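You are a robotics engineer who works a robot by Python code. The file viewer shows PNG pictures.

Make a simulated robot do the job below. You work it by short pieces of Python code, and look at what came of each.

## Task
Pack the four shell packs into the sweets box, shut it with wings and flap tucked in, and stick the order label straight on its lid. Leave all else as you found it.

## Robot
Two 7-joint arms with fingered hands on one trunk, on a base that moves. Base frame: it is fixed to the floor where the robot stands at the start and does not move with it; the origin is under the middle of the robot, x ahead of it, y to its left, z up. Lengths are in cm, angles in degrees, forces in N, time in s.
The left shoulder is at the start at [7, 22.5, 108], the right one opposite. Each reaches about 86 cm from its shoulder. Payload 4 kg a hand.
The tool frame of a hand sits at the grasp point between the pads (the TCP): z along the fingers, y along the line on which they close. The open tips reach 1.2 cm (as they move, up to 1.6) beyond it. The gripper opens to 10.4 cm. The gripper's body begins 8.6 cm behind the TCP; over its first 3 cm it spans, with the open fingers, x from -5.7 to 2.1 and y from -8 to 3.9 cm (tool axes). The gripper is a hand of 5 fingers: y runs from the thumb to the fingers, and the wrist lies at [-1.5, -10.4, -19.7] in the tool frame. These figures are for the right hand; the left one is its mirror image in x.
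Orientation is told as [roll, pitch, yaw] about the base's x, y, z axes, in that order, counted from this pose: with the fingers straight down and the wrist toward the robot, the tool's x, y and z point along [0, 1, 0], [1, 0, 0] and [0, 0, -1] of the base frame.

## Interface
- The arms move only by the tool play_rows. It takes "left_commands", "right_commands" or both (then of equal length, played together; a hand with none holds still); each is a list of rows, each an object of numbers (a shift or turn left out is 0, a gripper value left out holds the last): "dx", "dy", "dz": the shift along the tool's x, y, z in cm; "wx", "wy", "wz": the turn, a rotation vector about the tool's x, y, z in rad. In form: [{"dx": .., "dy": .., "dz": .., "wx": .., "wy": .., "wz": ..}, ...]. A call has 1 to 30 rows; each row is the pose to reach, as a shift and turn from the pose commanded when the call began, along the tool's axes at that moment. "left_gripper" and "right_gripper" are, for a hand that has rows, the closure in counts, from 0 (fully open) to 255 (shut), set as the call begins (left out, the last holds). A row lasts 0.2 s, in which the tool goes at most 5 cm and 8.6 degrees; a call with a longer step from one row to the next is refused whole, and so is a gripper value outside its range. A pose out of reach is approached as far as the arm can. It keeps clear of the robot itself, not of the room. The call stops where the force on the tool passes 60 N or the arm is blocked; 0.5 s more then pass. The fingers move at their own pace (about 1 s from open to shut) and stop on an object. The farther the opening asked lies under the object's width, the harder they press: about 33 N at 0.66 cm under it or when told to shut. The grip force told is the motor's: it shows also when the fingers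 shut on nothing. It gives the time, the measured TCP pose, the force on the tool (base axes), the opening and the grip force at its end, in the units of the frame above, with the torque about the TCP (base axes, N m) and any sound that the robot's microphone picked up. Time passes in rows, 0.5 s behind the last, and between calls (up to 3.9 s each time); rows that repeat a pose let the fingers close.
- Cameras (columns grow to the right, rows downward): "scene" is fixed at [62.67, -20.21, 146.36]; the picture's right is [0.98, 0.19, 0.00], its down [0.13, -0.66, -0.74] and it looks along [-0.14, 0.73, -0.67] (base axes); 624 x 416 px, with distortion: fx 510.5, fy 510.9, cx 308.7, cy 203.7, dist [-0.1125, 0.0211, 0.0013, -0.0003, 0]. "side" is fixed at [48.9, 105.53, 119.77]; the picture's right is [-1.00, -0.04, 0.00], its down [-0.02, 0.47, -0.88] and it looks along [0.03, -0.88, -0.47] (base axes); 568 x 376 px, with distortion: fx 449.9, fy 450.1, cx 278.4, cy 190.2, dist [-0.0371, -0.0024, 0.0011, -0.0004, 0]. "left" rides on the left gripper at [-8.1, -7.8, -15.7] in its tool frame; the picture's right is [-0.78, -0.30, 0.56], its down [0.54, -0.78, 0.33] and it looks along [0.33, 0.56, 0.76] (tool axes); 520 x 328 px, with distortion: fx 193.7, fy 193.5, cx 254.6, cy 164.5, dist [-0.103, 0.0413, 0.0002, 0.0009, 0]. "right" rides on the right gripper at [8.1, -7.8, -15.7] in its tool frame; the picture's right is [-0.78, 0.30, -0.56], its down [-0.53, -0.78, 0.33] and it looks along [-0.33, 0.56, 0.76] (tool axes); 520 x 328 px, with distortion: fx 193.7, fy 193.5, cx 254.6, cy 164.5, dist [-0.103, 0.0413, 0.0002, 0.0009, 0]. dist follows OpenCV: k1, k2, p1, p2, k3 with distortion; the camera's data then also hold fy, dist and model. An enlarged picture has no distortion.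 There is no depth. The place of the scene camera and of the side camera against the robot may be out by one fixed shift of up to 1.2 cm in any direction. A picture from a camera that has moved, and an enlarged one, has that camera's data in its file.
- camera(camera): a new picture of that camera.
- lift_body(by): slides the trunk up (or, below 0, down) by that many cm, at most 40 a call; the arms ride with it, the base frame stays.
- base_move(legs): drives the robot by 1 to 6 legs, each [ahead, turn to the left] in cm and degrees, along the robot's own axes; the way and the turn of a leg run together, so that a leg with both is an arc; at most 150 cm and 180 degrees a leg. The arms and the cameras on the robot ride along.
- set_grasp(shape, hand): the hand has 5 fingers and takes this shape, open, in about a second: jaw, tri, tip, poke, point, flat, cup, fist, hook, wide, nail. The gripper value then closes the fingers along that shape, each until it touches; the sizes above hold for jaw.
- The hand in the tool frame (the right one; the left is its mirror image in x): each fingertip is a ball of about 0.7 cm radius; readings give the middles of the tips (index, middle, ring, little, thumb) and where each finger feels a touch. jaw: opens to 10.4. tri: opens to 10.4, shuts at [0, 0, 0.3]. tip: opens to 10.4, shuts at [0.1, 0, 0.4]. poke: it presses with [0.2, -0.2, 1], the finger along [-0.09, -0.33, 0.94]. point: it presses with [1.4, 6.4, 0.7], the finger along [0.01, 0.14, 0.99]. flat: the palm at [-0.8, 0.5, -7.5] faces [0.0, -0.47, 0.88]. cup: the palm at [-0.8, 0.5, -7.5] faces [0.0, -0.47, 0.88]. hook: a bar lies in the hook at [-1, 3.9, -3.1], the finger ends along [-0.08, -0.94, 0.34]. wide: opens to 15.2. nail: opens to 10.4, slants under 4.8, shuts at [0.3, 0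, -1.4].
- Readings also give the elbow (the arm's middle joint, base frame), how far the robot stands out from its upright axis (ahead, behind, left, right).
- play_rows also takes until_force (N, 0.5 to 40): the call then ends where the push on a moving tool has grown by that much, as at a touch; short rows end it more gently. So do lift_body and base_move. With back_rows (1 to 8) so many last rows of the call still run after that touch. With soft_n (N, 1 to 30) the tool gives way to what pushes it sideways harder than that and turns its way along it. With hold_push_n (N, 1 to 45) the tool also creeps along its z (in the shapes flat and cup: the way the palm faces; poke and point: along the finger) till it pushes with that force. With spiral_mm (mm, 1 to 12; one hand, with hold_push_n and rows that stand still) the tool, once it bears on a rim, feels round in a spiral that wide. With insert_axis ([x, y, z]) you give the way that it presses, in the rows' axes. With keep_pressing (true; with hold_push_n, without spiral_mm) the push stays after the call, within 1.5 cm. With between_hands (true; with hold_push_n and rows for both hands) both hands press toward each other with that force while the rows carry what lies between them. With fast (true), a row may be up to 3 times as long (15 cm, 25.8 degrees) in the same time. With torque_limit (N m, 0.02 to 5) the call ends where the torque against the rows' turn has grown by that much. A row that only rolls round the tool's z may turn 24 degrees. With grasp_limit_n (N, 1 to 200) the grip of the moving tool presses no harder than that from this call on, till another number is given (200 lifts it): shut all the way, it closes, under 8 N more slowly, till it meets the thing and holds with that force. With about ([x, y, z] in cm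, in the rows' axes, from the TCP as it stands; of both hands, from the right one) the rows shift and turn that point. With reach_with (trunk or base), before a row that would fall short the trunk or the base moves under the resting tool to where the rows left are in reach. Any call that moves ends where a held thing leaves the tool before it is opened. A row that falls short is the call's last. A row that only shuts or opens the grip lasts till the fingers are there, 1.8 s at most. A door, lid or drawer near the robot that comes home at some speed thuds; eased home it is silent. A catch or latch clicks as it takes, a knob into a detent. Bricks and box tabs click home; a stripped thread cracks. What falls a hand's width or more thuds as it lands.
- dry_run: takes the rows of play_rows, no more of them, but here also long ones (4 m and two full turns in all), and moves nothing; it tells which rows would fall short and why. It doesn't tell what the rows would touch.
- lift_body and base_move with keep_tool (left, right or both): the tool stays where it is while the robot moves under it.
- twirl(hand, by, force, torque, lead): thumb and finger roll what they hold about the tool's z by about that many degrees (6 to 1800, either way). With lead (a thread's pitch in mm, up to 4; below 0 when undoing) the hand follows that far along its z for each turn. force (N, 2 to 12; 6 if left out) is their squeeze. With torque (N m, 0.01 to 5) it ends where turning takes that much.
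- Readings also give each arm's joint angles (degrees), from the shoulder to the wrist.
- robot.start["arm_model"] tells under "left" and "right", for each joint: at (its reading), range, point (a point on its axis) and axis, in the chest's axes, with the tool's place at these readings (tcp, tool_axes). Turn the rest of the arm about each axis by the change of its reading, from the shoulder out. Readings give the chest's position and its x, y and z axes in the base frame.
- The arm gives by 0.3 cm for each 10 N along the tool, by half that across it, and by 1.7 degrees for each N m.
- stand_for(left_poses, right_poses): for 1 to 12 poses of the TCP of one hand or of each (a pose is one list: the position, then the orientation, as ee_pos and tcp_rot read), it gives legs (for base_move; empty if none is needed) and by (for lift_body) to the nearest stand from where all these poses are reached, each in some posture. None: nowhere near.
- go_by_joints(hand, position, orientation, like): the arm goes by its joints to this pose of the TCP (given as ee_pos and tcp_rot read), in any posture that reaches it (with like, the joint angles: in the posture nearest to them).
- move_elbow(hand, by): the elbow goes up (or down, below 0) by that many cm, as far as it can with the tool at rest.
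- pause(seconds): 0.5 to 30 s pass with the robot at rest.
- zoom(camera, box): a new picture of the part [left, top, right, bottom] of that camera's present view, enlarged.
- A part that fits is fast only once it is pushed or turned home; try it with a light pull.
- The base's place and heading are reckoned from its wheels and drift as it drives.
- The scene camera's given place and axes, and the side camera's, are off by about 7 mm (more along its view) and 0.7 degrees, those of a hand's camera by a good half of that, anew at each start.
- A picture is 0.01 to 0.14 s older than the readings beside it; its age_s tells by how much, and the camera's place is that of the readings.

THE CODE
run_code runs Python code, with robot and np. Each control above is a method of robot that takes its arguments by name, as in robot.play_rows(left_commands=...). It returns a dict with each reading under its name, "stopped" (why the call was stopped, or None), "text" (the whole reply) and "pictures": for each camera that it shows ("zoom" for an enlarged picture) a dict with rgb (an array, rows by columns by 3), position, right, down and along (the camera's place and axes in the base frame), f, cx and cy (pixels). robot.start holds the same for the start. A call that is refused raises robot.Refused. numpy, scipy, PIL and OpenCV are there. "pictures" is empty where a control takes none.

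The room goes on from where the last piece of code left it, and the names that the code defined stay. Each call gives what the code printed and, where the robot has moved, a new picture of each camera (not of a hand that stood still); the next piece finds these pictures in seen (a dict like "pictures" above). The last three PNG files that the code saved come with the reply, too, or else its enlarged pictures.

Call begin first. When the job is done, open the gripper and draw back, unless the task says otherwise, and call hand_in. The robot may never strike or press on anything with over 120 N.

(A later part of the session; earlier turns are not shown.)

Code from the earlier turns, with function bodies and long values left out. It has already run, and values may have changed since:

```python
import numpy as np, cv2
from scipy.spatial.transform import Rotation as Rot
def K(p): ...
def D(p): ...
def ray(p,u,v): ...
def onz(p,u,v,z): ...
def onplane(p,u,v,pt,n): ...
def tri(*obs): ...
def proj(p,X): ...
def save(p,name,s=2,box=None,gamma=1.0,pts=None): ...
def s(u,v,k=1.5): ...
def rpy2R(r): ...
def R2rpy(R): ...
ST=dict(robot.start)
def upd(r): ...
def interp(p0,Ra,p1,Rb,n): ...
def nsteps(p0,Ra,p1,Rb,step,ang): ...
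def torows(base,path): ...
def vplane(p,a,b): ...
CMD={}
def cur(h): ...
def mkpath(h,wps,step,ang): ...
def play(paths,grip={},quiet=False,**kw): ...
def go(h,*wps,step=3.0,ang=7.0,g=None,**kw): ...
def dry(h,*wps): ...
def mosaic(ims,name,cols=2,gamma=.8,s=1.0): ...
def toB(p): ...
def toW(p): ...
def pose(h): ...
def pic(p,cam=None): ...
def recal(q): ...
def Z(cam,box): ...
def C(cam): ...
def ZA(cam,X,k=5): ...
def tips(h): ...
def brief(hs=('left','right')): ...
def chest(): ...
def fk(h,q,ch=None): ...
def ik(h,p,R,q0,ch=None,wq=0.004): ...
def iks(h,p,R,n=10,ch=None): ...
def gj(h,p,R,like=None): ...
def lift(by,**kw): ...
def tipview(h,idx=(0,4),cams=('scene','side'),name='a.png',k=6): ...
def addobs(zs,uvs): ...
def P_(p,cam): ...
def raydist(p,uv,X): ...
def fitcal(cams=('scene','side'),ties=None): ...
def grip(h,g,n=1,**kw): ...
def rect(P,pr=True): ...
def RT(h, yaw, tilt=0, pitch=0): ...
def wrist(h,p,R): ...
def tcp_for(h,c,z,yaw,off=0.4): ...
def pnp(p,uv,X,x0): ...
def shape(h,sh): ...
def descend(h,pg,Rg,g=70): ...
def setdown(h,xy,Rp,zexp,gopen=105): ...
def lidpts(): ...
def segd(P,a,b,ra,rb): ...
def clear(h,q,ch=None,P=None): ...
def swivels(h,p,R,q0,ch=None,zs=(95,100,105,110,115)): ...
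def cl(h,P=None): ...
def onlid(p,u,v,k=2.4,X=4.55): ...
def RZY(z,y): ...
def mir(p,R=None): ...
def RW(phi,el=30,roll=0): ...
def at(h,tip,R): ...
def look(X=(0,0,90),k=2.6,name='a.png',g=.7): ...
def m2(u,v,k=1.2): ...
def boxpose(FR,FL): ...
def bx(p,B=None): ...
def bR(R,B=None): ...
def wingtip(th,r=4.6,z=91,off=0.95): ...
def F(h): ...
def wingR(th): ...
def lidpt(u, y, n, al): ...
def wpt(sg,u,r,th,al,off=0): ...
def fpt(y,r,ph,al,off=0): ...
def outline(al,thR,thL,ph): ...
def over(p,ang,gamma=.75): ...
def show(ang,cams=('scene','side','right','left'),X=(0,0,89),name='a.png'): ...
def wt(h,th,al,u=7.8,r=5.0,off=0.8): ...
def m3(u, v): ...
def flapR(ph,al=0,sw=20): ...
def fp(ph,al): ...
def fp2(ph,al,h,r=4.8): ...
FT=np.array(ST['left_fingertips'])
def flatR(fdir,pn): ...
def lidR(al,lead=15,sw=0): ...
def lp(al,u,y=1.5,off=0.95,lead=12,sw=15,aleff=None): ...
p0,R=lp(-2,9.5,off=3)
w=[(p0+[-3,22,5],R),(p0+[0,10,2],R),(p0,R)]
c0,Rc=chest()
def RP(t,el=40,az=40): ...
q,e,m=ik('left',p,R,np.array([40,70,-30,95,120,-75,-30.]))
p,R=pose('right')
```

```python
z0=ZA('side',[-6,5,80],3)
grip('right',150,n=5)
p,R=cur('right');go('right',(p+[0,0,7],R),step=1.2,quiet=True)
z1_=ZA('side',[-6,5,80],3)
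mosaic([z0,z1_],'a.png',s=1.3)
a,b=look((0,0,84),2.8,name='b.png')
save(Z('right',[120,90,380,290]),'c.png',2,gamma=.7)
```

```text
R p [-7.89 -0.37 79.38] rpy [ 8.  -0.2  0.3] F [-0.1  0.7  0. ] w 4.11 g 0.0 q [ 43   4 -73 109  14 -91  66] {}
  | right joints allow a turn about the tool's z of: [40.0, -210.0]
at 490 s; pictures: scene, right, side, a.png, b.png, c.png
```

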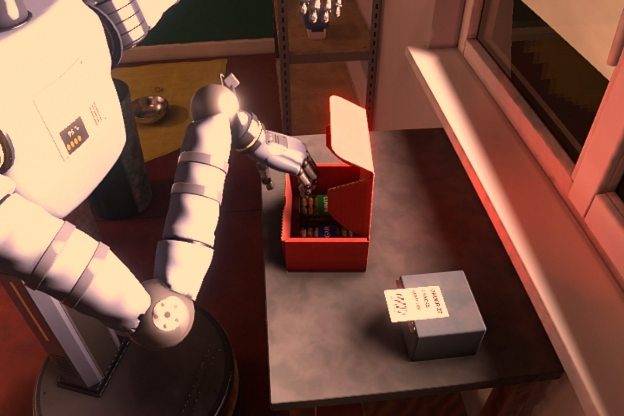

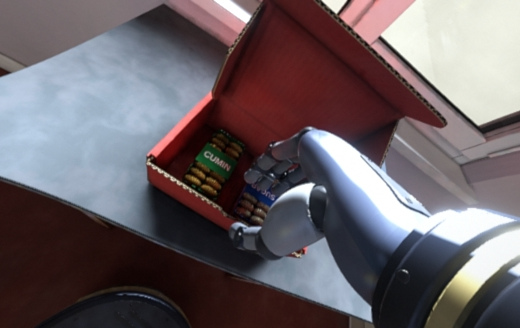

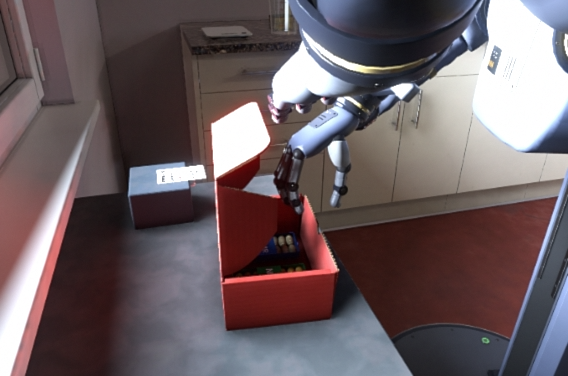

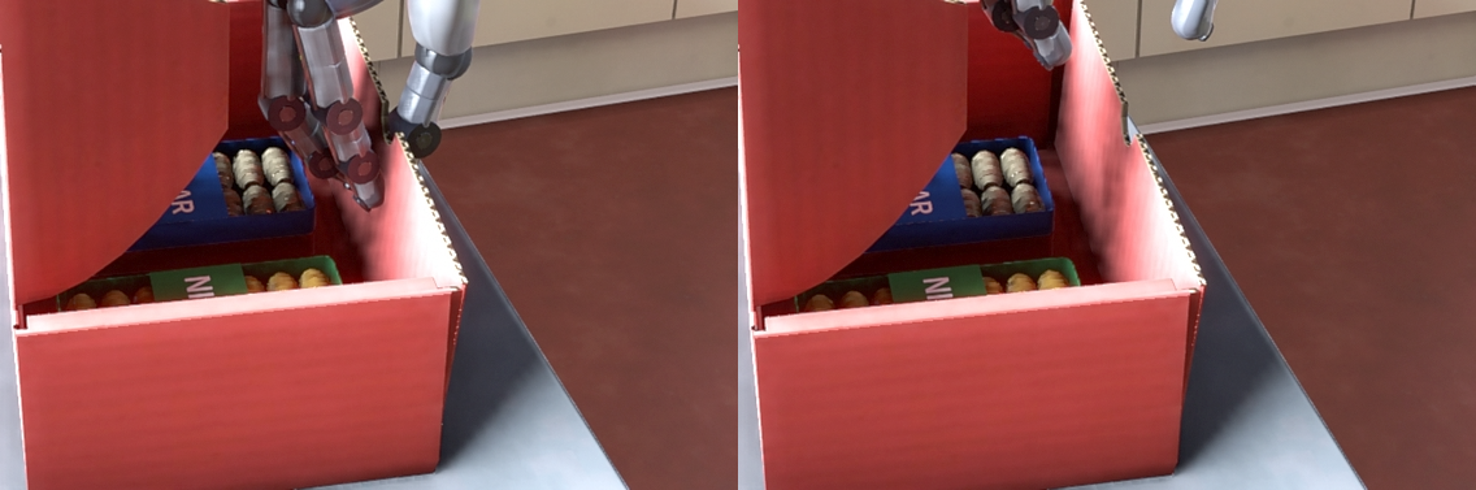

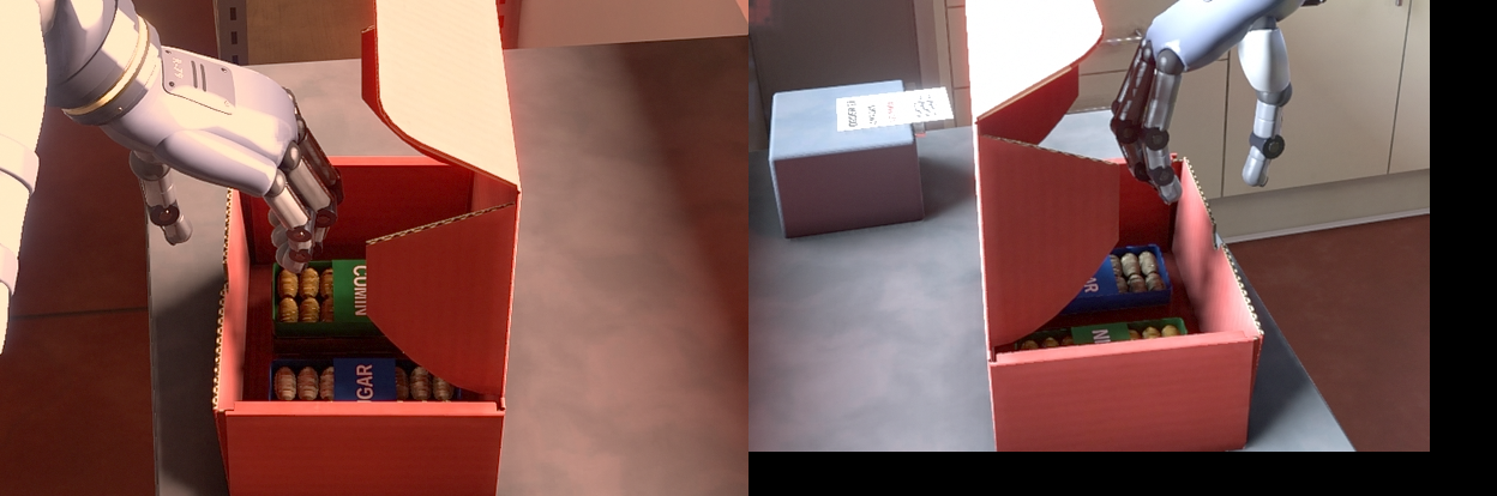

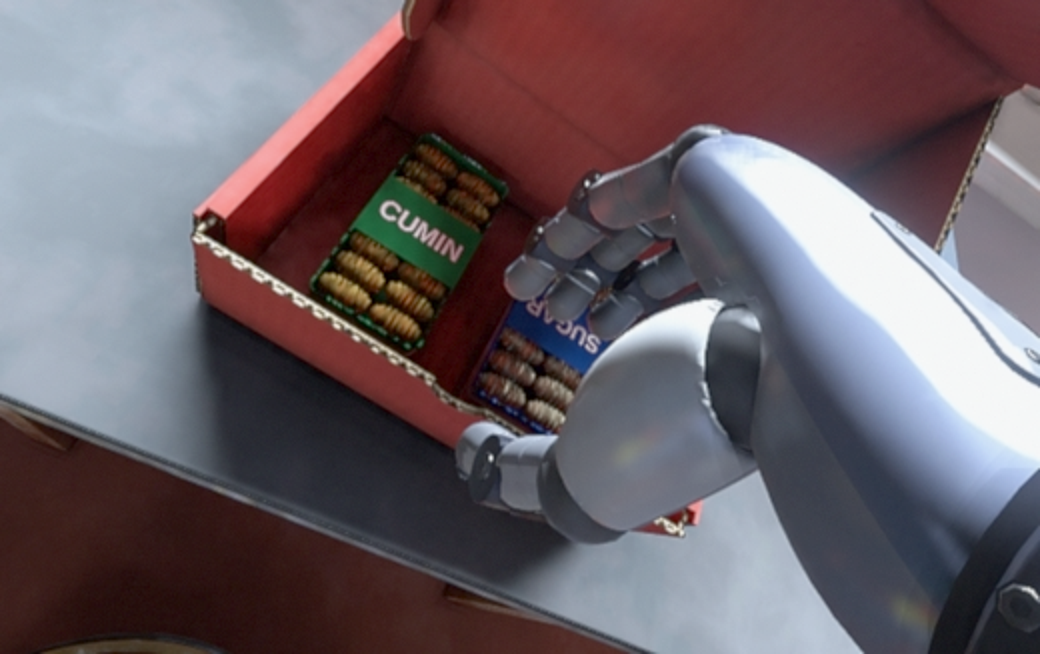

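```python
def boxpose4(FR=None,FL=None,BR=None,BL=None):
    M=[];O=[]
    for P,m in((FR,(-7.15,-10.83)),(FL,(-7.15,10.83)),(BR,(7.15,-10.83)),(BL,(7.15,10.83))):
        if P is not None: M.append(m);O.append(np.array(P)[:2])
    M=np.array(M);O=np.array(O);m0=M.mean(0);o0=O.mean(0);A=M-m0;B_=O-o0
    th=np.arctan2((A[:,0]*B_[:,1]-A[:,1]*B_[:,0]).sum(),(A*B_).sum());R2=np.array([[np.cos(th),-np.sin(th)],[np.sin(th),np.cos(th)]])
    c=o0-R2@m0;print('box',c.round(2),round(np.degrees(th),1),'res',(O-(M@R2.T+c)).round(2).tolist());return c,float(np.degrees(th))
BOX=boxpose4(FR=onz(a,*m2(226,413),82.3),BR=onz(a,*m2(505,412),82.3),FL=onz(b,*m2(1251,341),82.3),BL=onz(b,*m2(990,365),82.3))
for al,u in((-2,9.5),(25,9.5),(58,8.5)):
    p,R=lp(al,u,y=2.5,lead=8);print(al,lp.info,wrist('left',p,R).round(1))
p0,R=lp(-2,9.5,y=2.5,off=3,lead=8)
w=[(p0+[0,16,6],R),(p0+[0,8,2],R),(p0,R)]
print(dry('left',*w,*[lp(al,9.5,y=2.5,lead=8) for al in(0,12,25,40,58)]))
```

```text
box [-0.54 -0.23] -5.7 res [[-0.2, -0.08], [-0.03, 0.04], [0.16, 0.08], [0.07, -0.05]]
-2 (0, array([11.8,  9.5,  7.7,  6.3, 16.5]), array([ 0.9,  1.9,  1.9,  2.9, -0.3])) [ 18.1  25.5 101.1]
25 (0, array([11.9,  9.5,  7.7,  6.2, 16.7]), array([1. , 1.5, 1.1, 1.9, 0.6])) [ 10.2  26.3 102.4]
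58 (2, array([11. ,  8.5,  6.8,  5.1, 15.8]), array([1.7, 1.6, 1. , 1.3, 2.4])) [ 2.6 27.  99.7]
left hand would fall short: row 3 (row 3: joint 5, 6 at its end (1 is at the shoulder); short by 1.0 cm and 4.0 degrees; another posture of the arm reaches the last pose; with reach_with the robot looks for a place from which the rows are in reach)
left fingertips at the last pose, as now bent (base frame): [[47.4, 52.5, 90.5], [49.4, 52.3, 89.1], [50.9, 54.1, 88.2], [51.7, 57.4, 87.7], [43.8, 55.4, 93.2]]
at 490 s; pictures: scene, side
```

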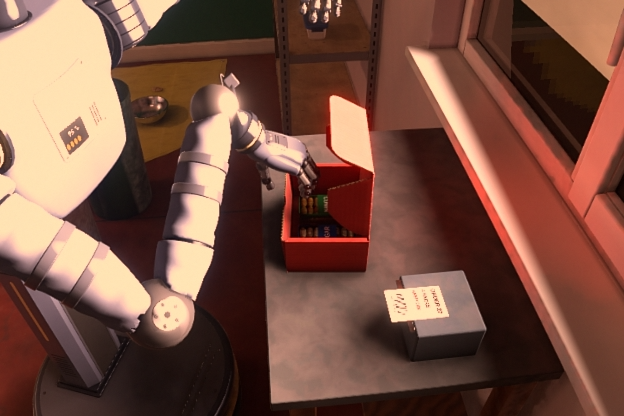

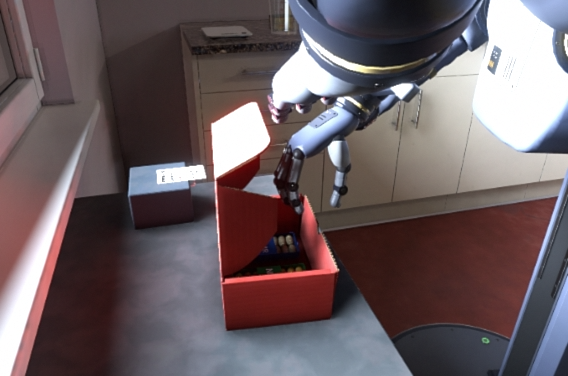

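```python
p,R=cur('right');go('right',(p+[-7,-6,2],RT('right',20,-5)),quiet=True)
shape('right','poke');grip('right',None,n=2,quiet=True);print(ST['right_fingertips'])
Rf=RP(0,25,40)
print(dry('right',at('right',bx([-12.5,-3,86]),Rf),at('right',bx([-10,0,79]),Rf)))
go('right',at('right',bx([-12.5,-3,86]),Rf),at('right',bx([-10,0,79.2]),Rf),step=2)
go('right',at('right',bx([-8.55,0,79.2]),Rf),step=0.3,until_force=1.5)
upd(robot.move_elbow(hand='left',by=-14));brief(['left'])
print(dry('left',*w,*[lp(al,9.5,y=2.5,lead=8) for al in(0,12,25,40,58)]))
```

```text
[[0.31, 0.02, 0.26], [-0.9, -0.37, -4.72], [-2.54, -0.7, -5.5], [-3.63, -0.87, -6.22], [0.59, -0.31, -4.1]]
every row is in reach
right fingertips at the last pose, as now bent (base frame): [[40.3, 48.2, 78.9], [38.2, 43.8, 80.7], [38.9, 42.1, 80.8], [39.4, 40.8, 80.9], [37.4, 45.2, 80.5]]
R p [-10.62   0.41  79.4 ] rpy [  0.3 -65.   34. ] F [0.5 0.3 0.1] w 0.0 g 0.1 q [-16   0 -33 105 -68  23  63] {}
  | right joints allow a turn about the tool's z of: [20.0, -260.0]
R p [-9.28  0.4  79.14] rpy [  0.3 -65.   34. ] F [ 0.4 -0.1  0.4] w 0.0 g 0.0 q [-13   1 -34 103 -66  21  62] {}
STOPPED stopped in row 5 (right hand): the force on the tool changed by as much as was asked; the commanded pose now lies on the row's line, as far along as the tool got
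  | right joints allow a turn about the tool's z of: [20.0, -270.0]
  | stopped in row 5 (right hand): the force on the tool changed by as much as was asked; the commanded pose now lies on the row's line, as far along as the tool got
L p [ -2.23  30.8  105.96] rpy [-19.3  -7.5 -92.2] F [-0.5  0.4 -0.6] w 9.61 g 0.0 q [  52   81  -26   81  133 -114  -50] {}
  | left hand out of reach, approached as far as the arm can: row 1
left hand would fall short: row 3 (row 3: joint 5, 6 at its end (1 is at the shoulder); short by 0.7 cm and 3.0 degrees; another posture of the arm reaches the last pose; with reach_with the robot looks for a place from which the rows are in reach)
left fingertips at the last pose, as now bent (base frame): [[47.3, 52.5, 90.4], [49.3, 52.3, 89.0], [50.8, 54.1, 88.1], [51.6, 57.4, 87.6], [43.7, 55.4, 93.1]]
at 500 s; pictures: scene, right, side
```

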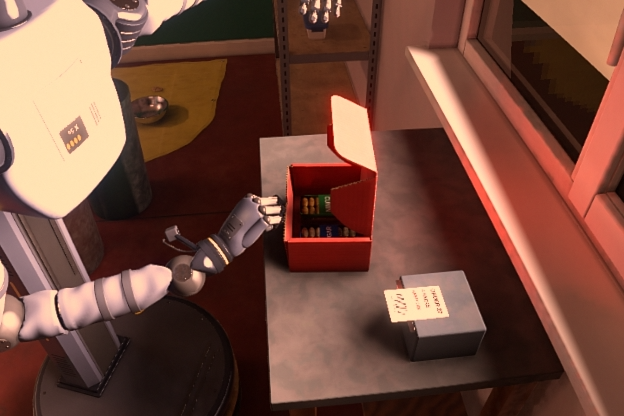

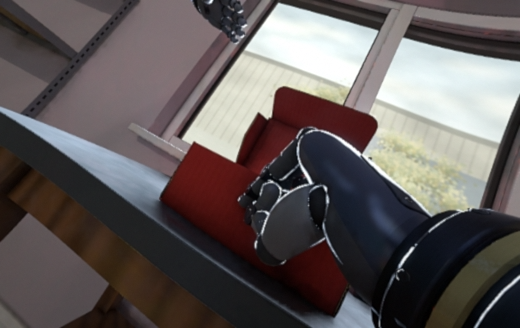

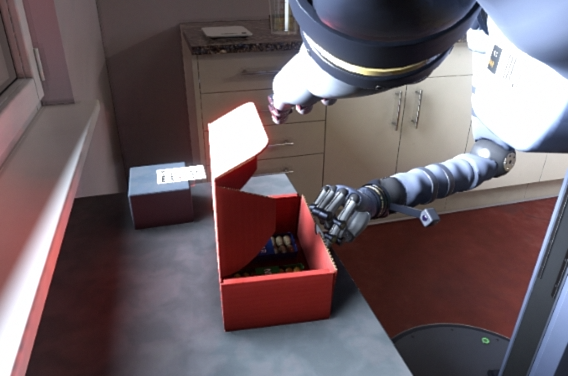

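```python
def corners():
    a=Z('scene',[270,205,390,285]);b=Z('side',[205,255,355,345]);mosaic([a,b],'a.png',gamma=.7,s=1.2);return a,b
a,b=corners()
for lead,ae,sw in((4,26,15),(0,26,15),(4,30,5),(0,30,5)):
    p0,R=lp(-2,9.3,y=3,off=2.2,lead=lead,aleff=ae,sw=sw);print(lp.info)
    print(dry('left',(p0+[-1,16,6],R),(p0+[0,8,2],R),(p0,R)).split('\n')[0])
```

```text
(0, array([11.5,  9.3,  7.5,  6.1, 15.9]), array([2.2, 3.4, 3.5, 4.5, 0.3]))
every row is in reach
(0, array([11.4,  9.3,  7.4,  5.9, 15.7]), array([ 2.2,  3.5,  3.5,  4.3, -0. ]))
every row is in reach
(0, array([11.3,  9.3,  7.2,  5.5, 14.9]), array([2.2, 3.5, 3.9, 5.2, 0.3]))
every row is in reach
(0, array([11.3,  9.3,  7.2,  5.3, 14.7]), array([2.2, 3.6, 3.9, 5.1, 0.1]))
every row is in reach
at 500 s; pictures: scene, side, a.png
```

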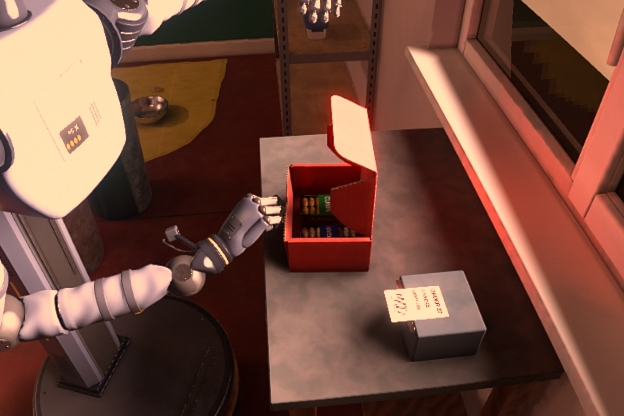

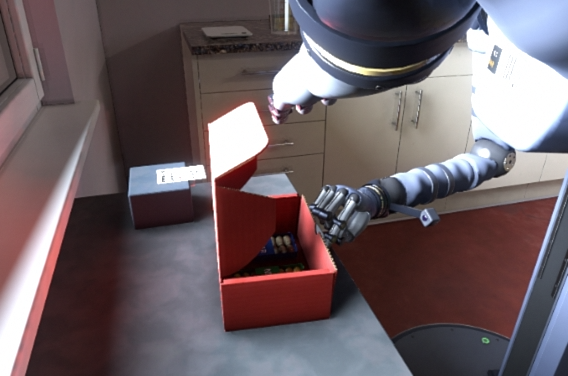

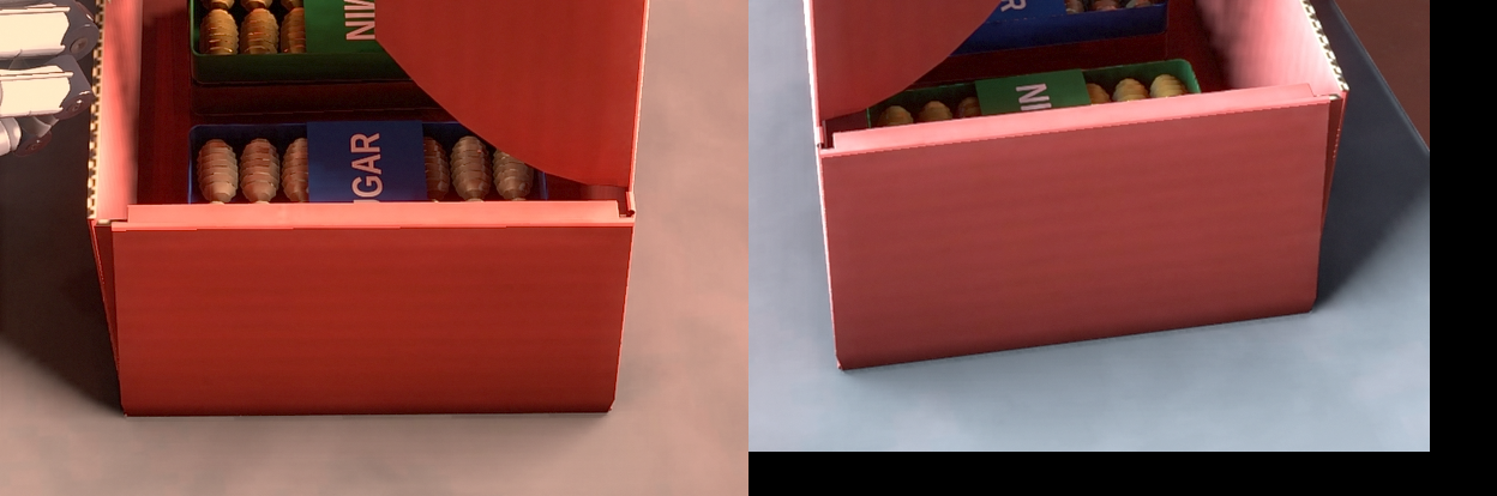

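```python
print(boxpose4(FR=onz(a,*m2(121,416),74),BR=onz(a,*m2(613,411),74),FL=onz(b,*m2(1316,311),74),BL=onz(b,*m2(838,372),74)))
BOX=boxpose4(FR=onz(a,*m2(111,226),82.3),BR=onz(a,*m2(635,221),82.3),FL=onz(b,*m2(1333,100),82.3),BL=onz(b,*m2(820,153),82.3))
HX=7.1
def LP(al,u,off=0.95): return lp(al,u,y=3,off=off,lead=np.interp(al,[0,40],[4,12]),aleff=max(al,26+al*32/58),sw=15)
p0,R=LP(-2,9.3,2.2)
r=go('left',(p0+[-1,16,6],R),step=2.5)
r=go('left',(p0+[0,8,2],R),(p0,R),step=1.2,until_force=4)
if not r['stopped']: r=go('left',*[LP(al,9.3) for al in range(-2,21,2)],step=0.5,until_force=7)
print(F('right'))
ps=show((20,99,97,62),cams=('scene','side','right','left'),X=(0,0,88))
```

```text
box [-0.31 -0.34] -4.5 res [[-0.18, 0.08], [-0.18, -0.08], [0.17, 0.07], [0.19, -0.07]]
(array([-0.31, -0.34]), -4.460944252725397)
box [-0.29 -0.29] -4.6 res [[-0.18, -0.01], [-0.2, 0.06], [0.19, 0.01], [0.19, -0.07]]
L p [ 3.7  26.48 98.11] rpy [-61.6   2.8 -66.7] F [ 0.6 -0.7  0. ] w 9.61 g 0.1 q [  58   63  -43   53  134 -116  -22] {}
  | left joints allow a turn about the tool's z of: [0.0, -130.0]
L p [ 4.55 10.46 92.23] rpy [-61.2   2.5 -66.9] F [-0.9  0.3  0.5] w 9.61 g 0.1 q [ 53  52 -46  65 131 -95 -16] {}
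  | left joints allow a turn about the tool's z of: [40.0, -140.0]
L p [-0.14 11.24 91.37] rpy [-50.6  -0.6 -69.6] F [ 2.2 -0.4 -0.6] w 9.61 g 0.0 q [ 47  62 -44  84 130 -86 -20] {'left_touch': [[-1.4, 9.44, -1.93], None, None, None, None]}
  | left joints allow a turn about the tool's z of: [50.0, -180.0]
[-0.6  0.1  1.1]
at 513 s; pictures: scene, left, side, a.png
```

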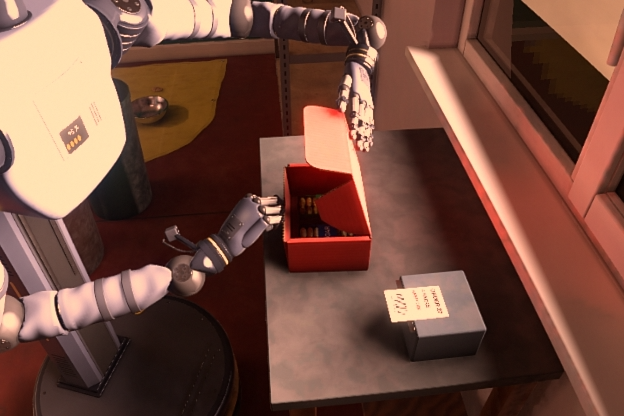

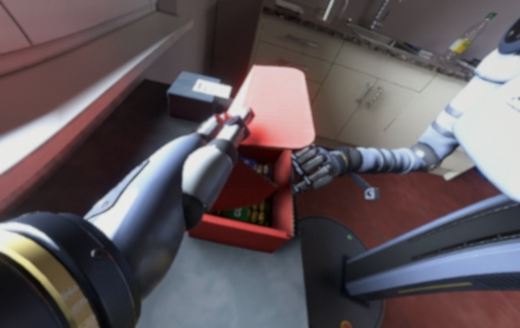

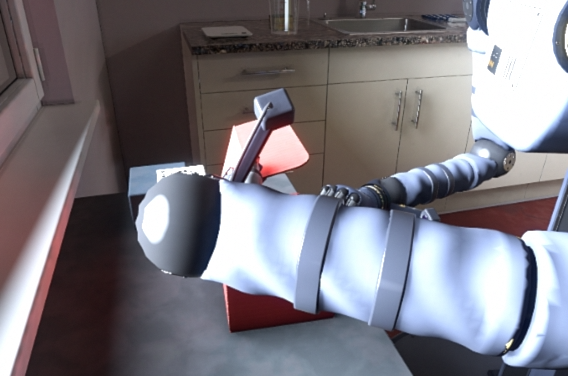

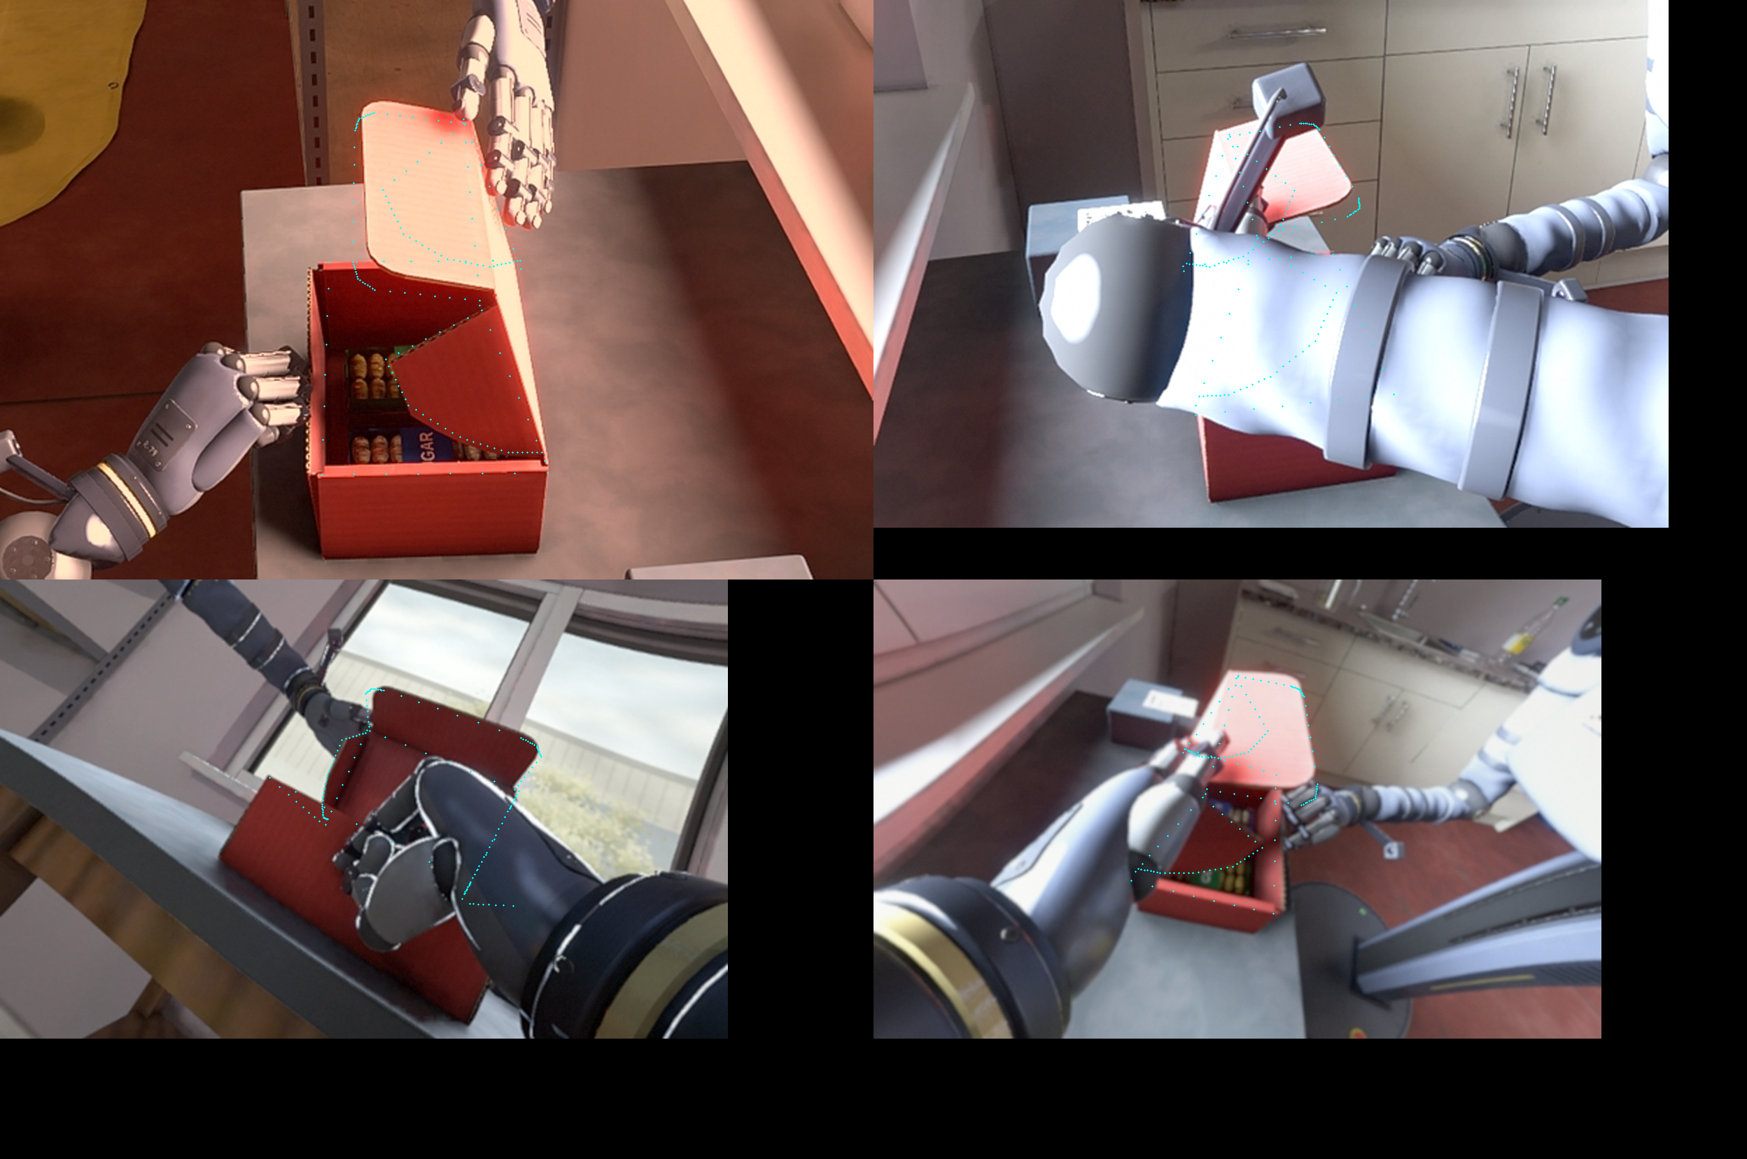

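```python
BOX=(np.array([-0.65,-0.25]),-3.4)
r=go('left',*[LP(al,9.3,off=0.6) for al in range(19,38,2)],step=0.5,until_force=7)
print(F('right'))
ps=show((37,99,97,60),cams=('scene','side','right','left'),X=(0,0,86))
```

```text
L p [-3.51 11.83 89.37] rpy [-42.   -2.1 -71.1] F [ 1.7 -0.8  1.1] w 0.0 g 0.0 q [ 40  69 -43  97 128 -77 -25] {'left_touch': [[-1.22, 9.51, -1.99], None, None, None, None]}
  | left joints allow a turn about the tool's z of: [70.0, -210.0]
[-2.2  0.3  1. ]
at 516 s; pictures: scene, left, side, a.png
```

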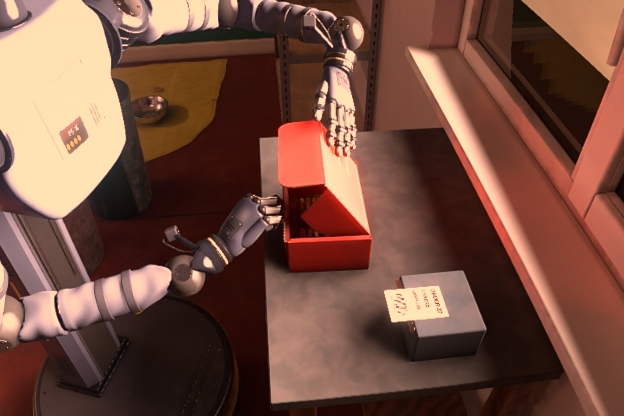

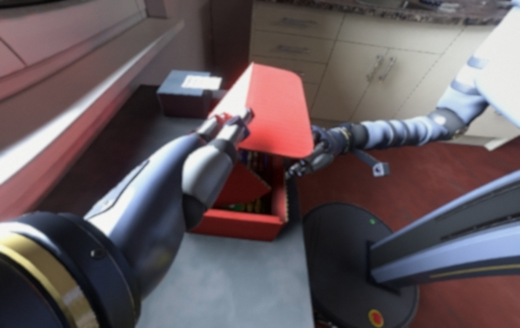

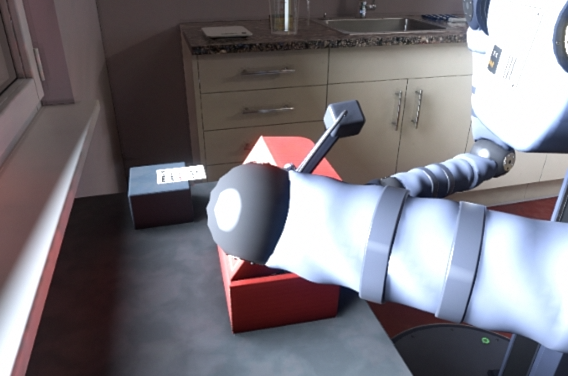

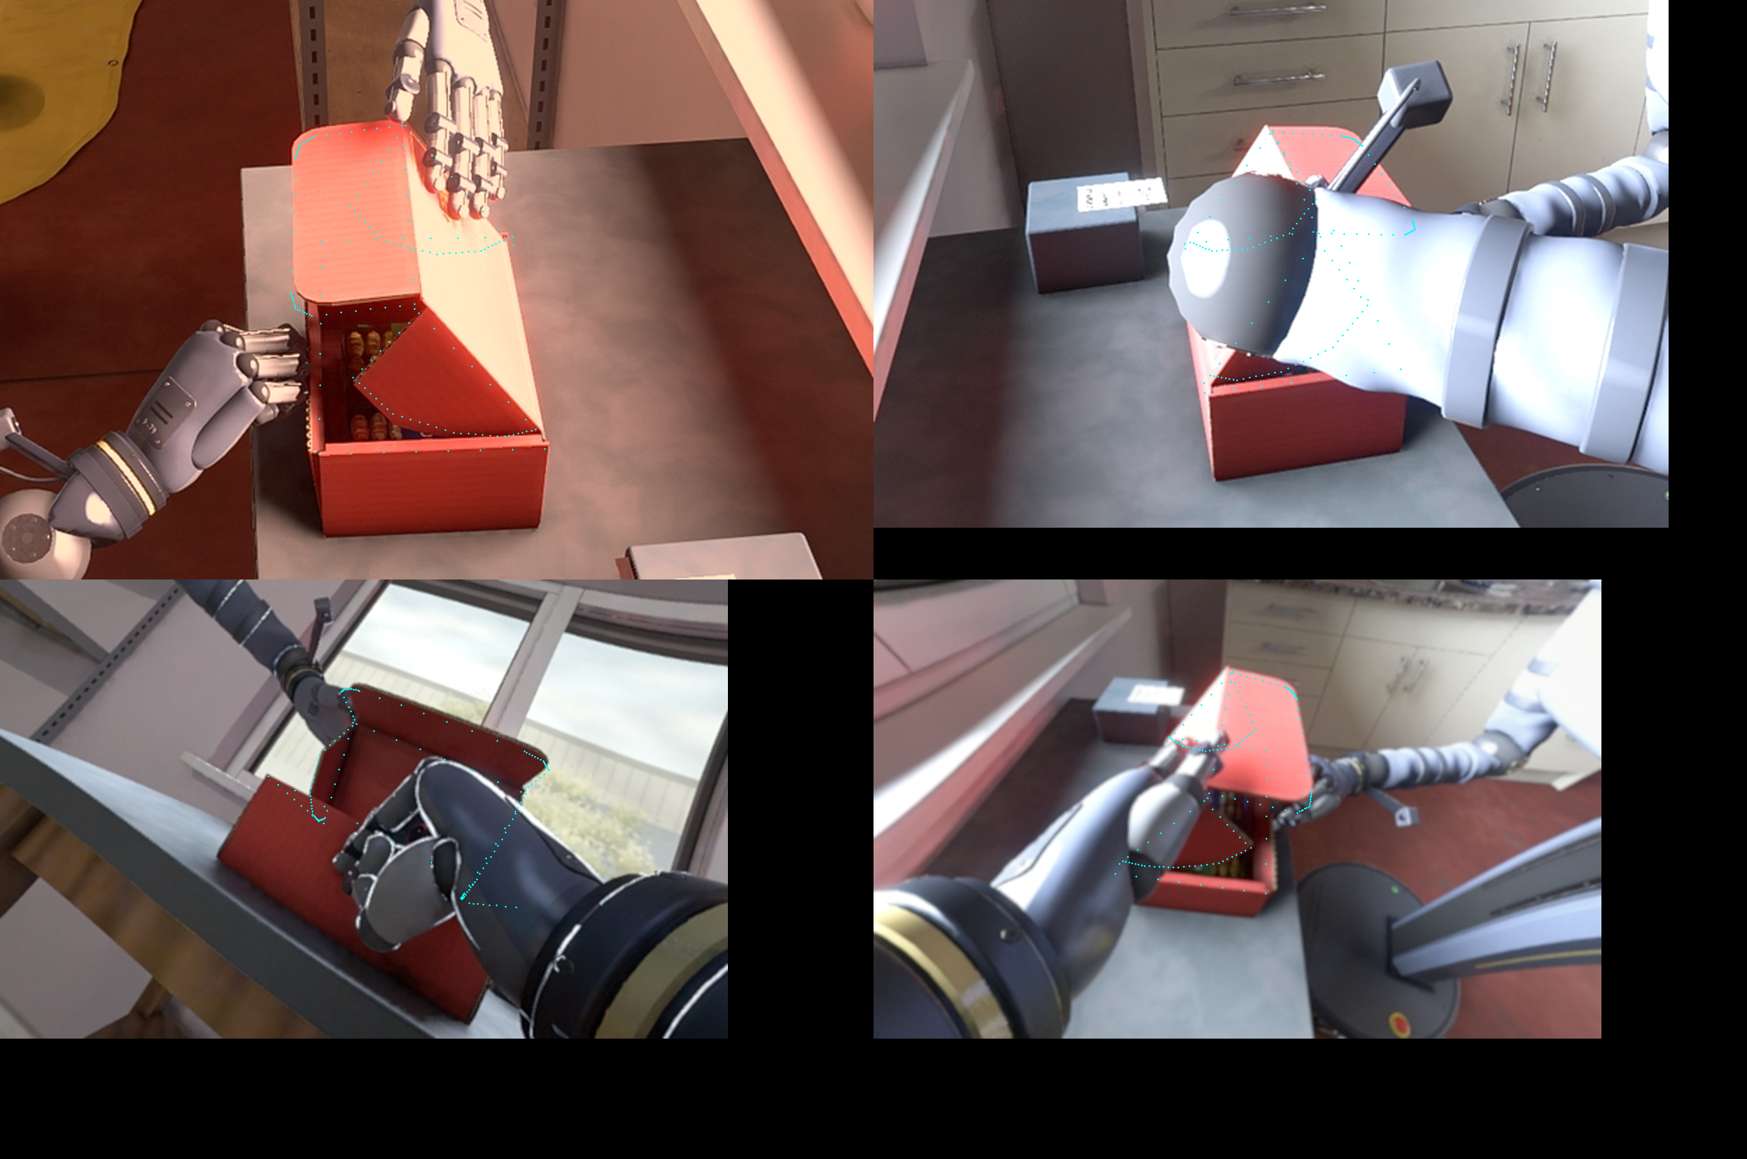

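```python
r=go('left',*[LP(al,np.interp(al,[37,47],[9.3,8.0]),off=0.6) for al in range(39,48,2)],step=0.5,until_force=7)
print(F('right'))
p,R=cur('right');go('right',(p+[-1.2,0,0],R),step=0.25);print(F('left'))
ps=show((46,99,97,58),cams=('scene','left'),X=(0,0,86))
```

```text
L p [-3.78 11.92 87.24] rpy [-36.7  -4.  -71.7] F [ 1.3 -0.4  2.7] w 0.0 g 0.0 q [ 36  71 -42 100 126 -72 -30] {'left_touch': [[-1.24, 9.48, -1.95], None, None, None, None]}
  | left joints allow a turn about the tool's z of: [130.0, -220.0]
[-2.2 -1.1 -0.7]
R p [-10.66   0.15  79.1 ] rpy [  0.3 -65.1  34. ] F [ 0.5 -0.4 -0.5] w 0.0 g 0.0 q [-15   2 -34 105 -65  22  61] {}
  | right joints allow a turn about the tool's z of: [20.0, -260.0]
[0.1 0.8 1.3]
at 519 s; pictures: scene, right, left, side, a.png
```

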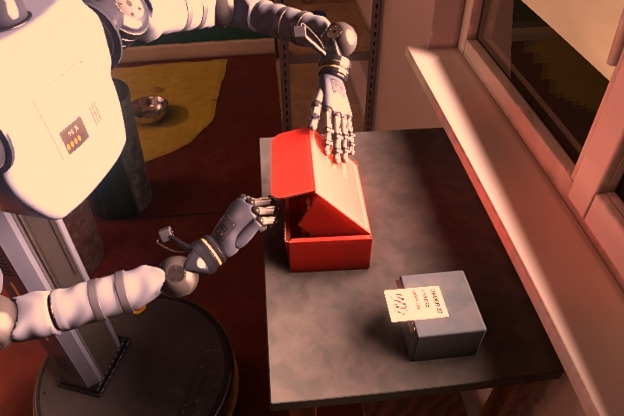

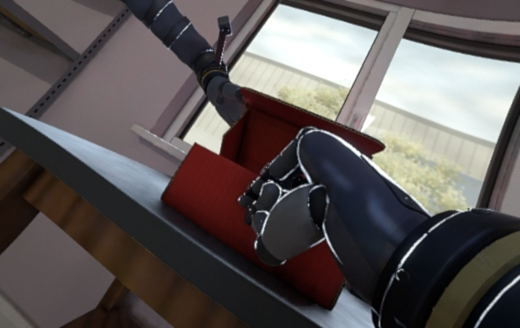

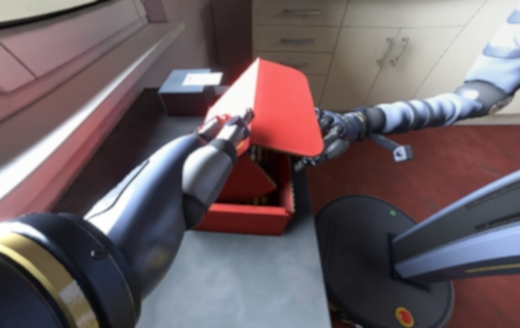

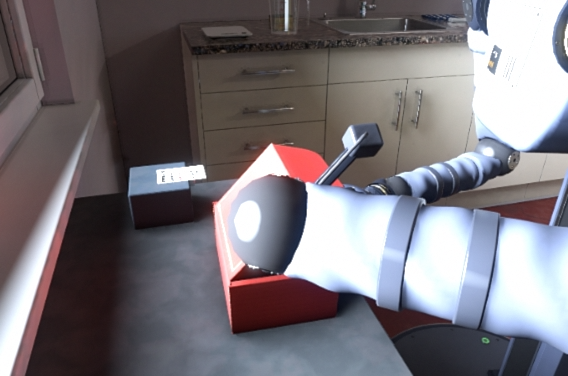

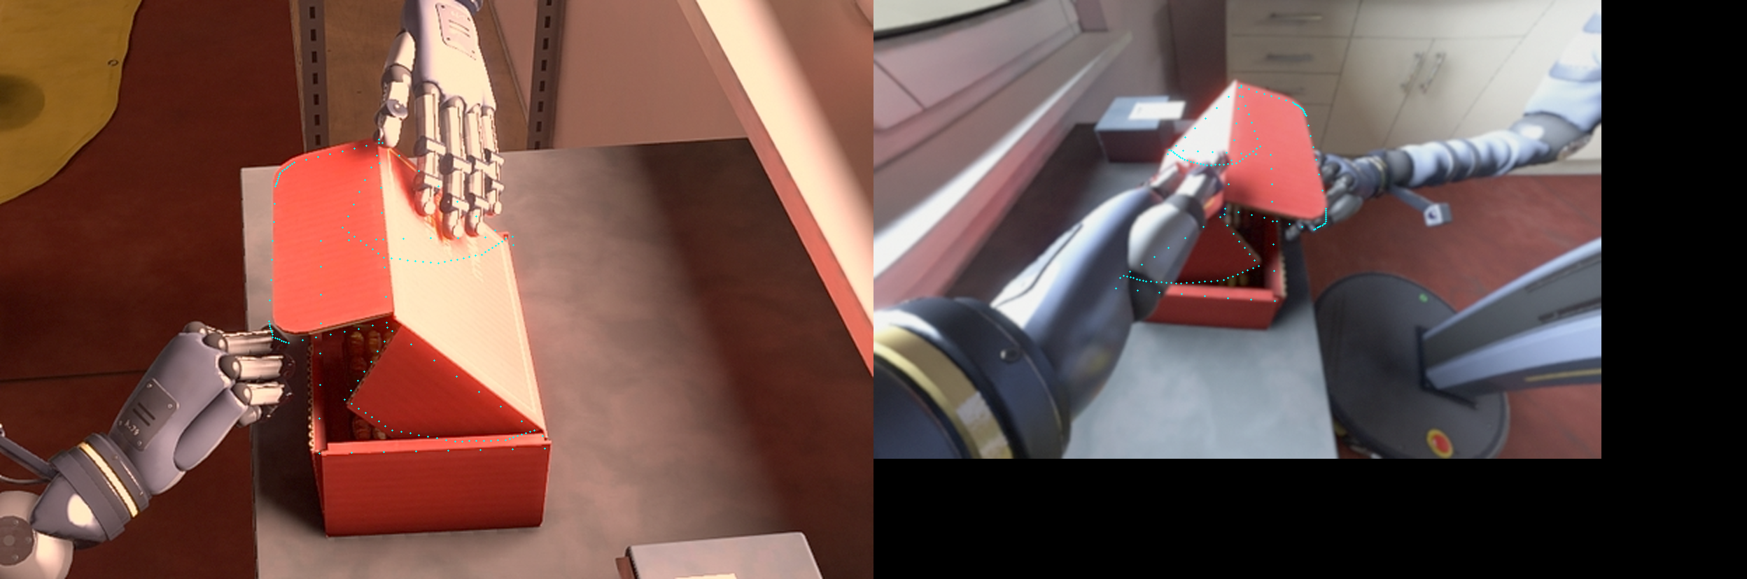

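```python
BOX=(np.array([-0.6,-0.25]),-2.9)
def RF(al,ph,r=5.2,off=0.8,y=-1.0):
    t=al+ph;return at('right',bx(fpt(y,r,ph,al,off)),RP(0,float(np.clip(60-(t-102)*0.48,28,62)),15))
w=[at('right',bx([-14.5,-1,81]),RP(0,30,30)),at('right',bx([-14.5,-1,95]),RP(0,50,18)),RF(45,57,off=3.5),RF(45,57,off=1.6)]
print(dry('right',*w,*[RF(45,ph) for ph in(57,75,90,106)],RF(62,106)))
r=go('right',*w[:3],step=2)
r=go('right',w[3],step=0.7,until_force=3)
if not r['stopped']: r=go('right',*[RF(45,ph) for ph in range(55,106,5)],step=0.5,ang=3,until_force=9)
print(F('left'))
ps=show((45,99,97,105),cams=('scene','left'),X=(0,0,86))
```

```text
right hand would fall short: row 3, 4 (row 3: the arm would meet the robot's body; short by 7.1 cm and 12.0 degrees; another posture of the arm reaches the last pose; with reach_with the robot looks for a place from which the rows are in reach)
right fingertips at the last pose, as now bent (base frame): [[43.5, 47.3, 83.9], [39.9, 44.2, 85.8], [40.0, 42.3, 85.9], [40.0, 41.0, 86.0], [39.7, 45.7, 85.6]]
R p [-15.38  -0.8   87.98] rpy [  0.7 -50.1  20.9] F [-0.3  0.1 -0.5] w 0.0 g 0.0 q [  3  18 -67 134 -41 -45  45] {}
  | right hand out of reach, approached as far as the arm can: row 8 (row 8: the arm would meet the robot's body; short by 1.8 cm and 3.0 degrees)
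  | right joints allow a turn about the tool's z of: [0.0, -140.0]
R p [-10.57  -1.12  91.83] rpy [  0.3 -33.5  13.6] F [-3.1 -1.   0.3] w 0.0 g 0.0 q [ 17   0 -62 133 -21 -80  29] {'right_touch': [[-0.22, 0.27, 0.35], None, None, None, None]}
STOPPED stopped in row 11 (right hand): the force on the tool changed by as much as was asked; the commanded pose now lies on the row's line, as far along as the tool got
  | right joints allow a turn about the tool's z of: [10.0, -280.0]
  | stopped in row 11 (right hand): the force on the tool changed by as much as was asked; the commanded pose now lies on the row's line, as far along as the tool got
[ 3.4 -1.9  1.6]
at 524 s; pictures: scene, right, side, a.png
```

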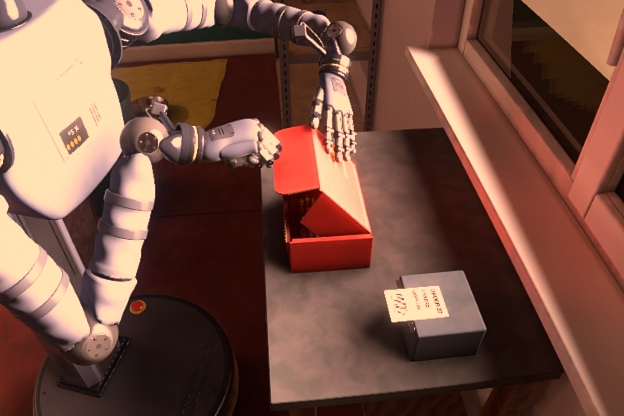

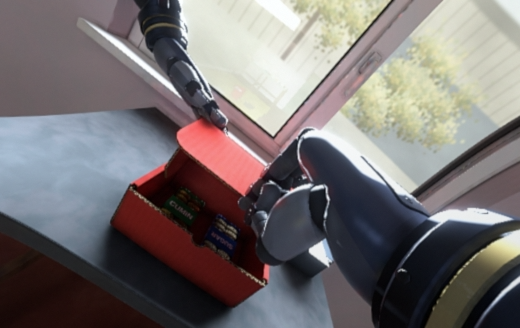

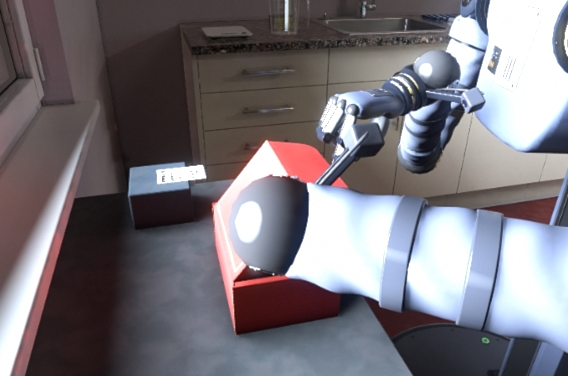

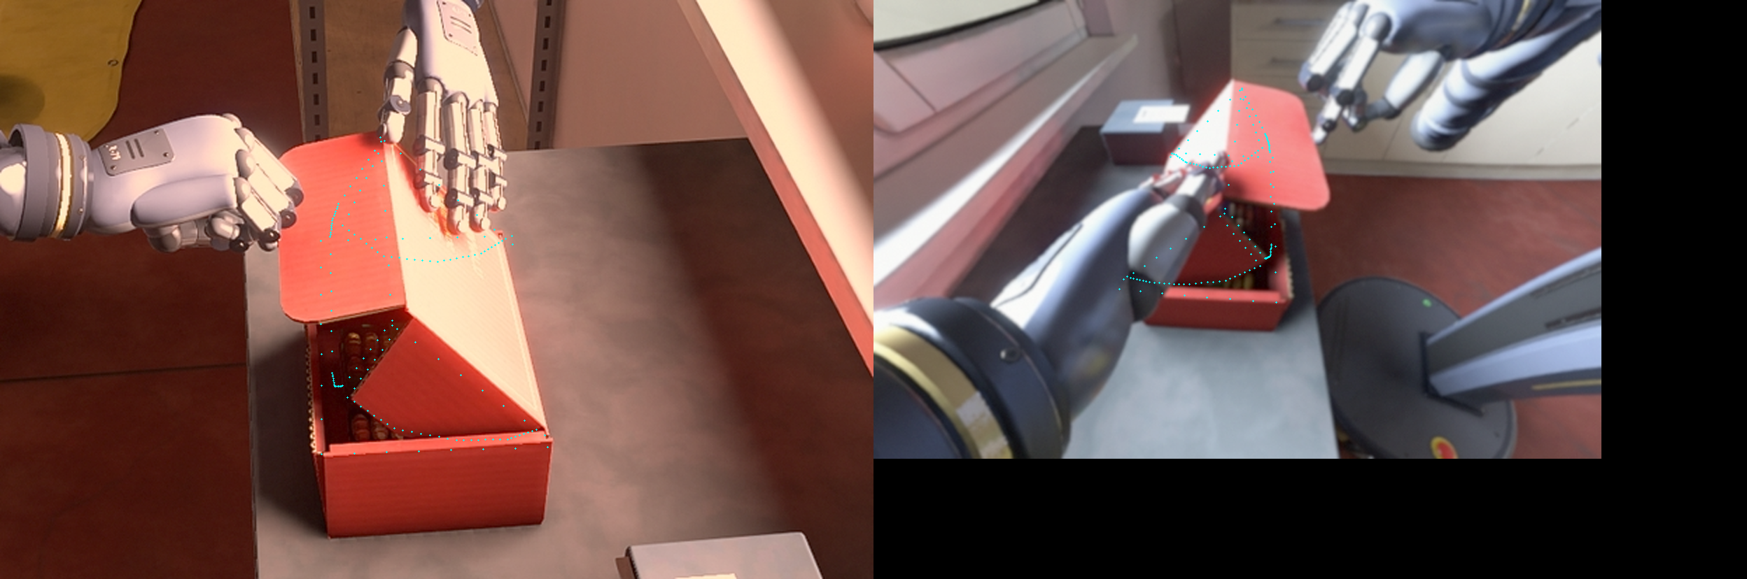

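```python
print(BOX)
brief(['left','right'])
```

```text
(array([-0.6 , -0.25]), -2.9)
L p [-3.34 11.79 87.38] rpy [-36.7  -4.4 -70.9] F [ 3.4 -1.9  1.6] w 0.0 g 0.1 q [ 36  71 -42 100 126 -71 -30] {'left_touch': [[-1.16, 9.46, -1.93], None, None, None, None]}
R p [-10.57  -1.12  91.83] rpy [  0.3 -33.5  13.6] F [-3.1 -1.   0.3] w 0.0 g 0.0 q [ 17   0 -62 133 -21 -80  29] {'right_touch': [[-0.22, 0.27, 0.35], None, None, None, None]}
STOPPED stopped in row 11 (right hand): the force on the tool changed by as much as was asked; the commanded pose now lies on the row's line, as far along as the tool got
  | right joints allow a turn about the tool's z of: [10.0, -280.0]
  | stopped in row 11 (right hand): the force on the tool changed by as much as was asked; the commanded pose now lies on the row's line, as far along as the tool got
at 524 s; pictures: none, as the robot has not moved
```

```python
a=ZA('scene',(-3,0,88),2.6);b=ZA('side',(-3,0,88),1.8);c=C('right');d=C('left')
mosaic([a,b,c,d],'a.png',gamma=.7,s=1.0)
print(tips('right'));print(tips('left'))
```

```text
[[-10.78  -0.88  91.58]
 [-13.18  -2.7   95.56]
 [-13.48  -4.46  96.02]
 [-13.65  -5.7   96.42]
 [-13.24  -1.16  94.95]]
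[[ 0.21  3.22 90.6 ]
 [ 1.95  2.49 89.04]
 [ 3.74  3.87 88.16]
 [ 5.3   6.83 87.55]
 [-2.03  6.74 94.09]]
at 524 s; pictures: a.png
```

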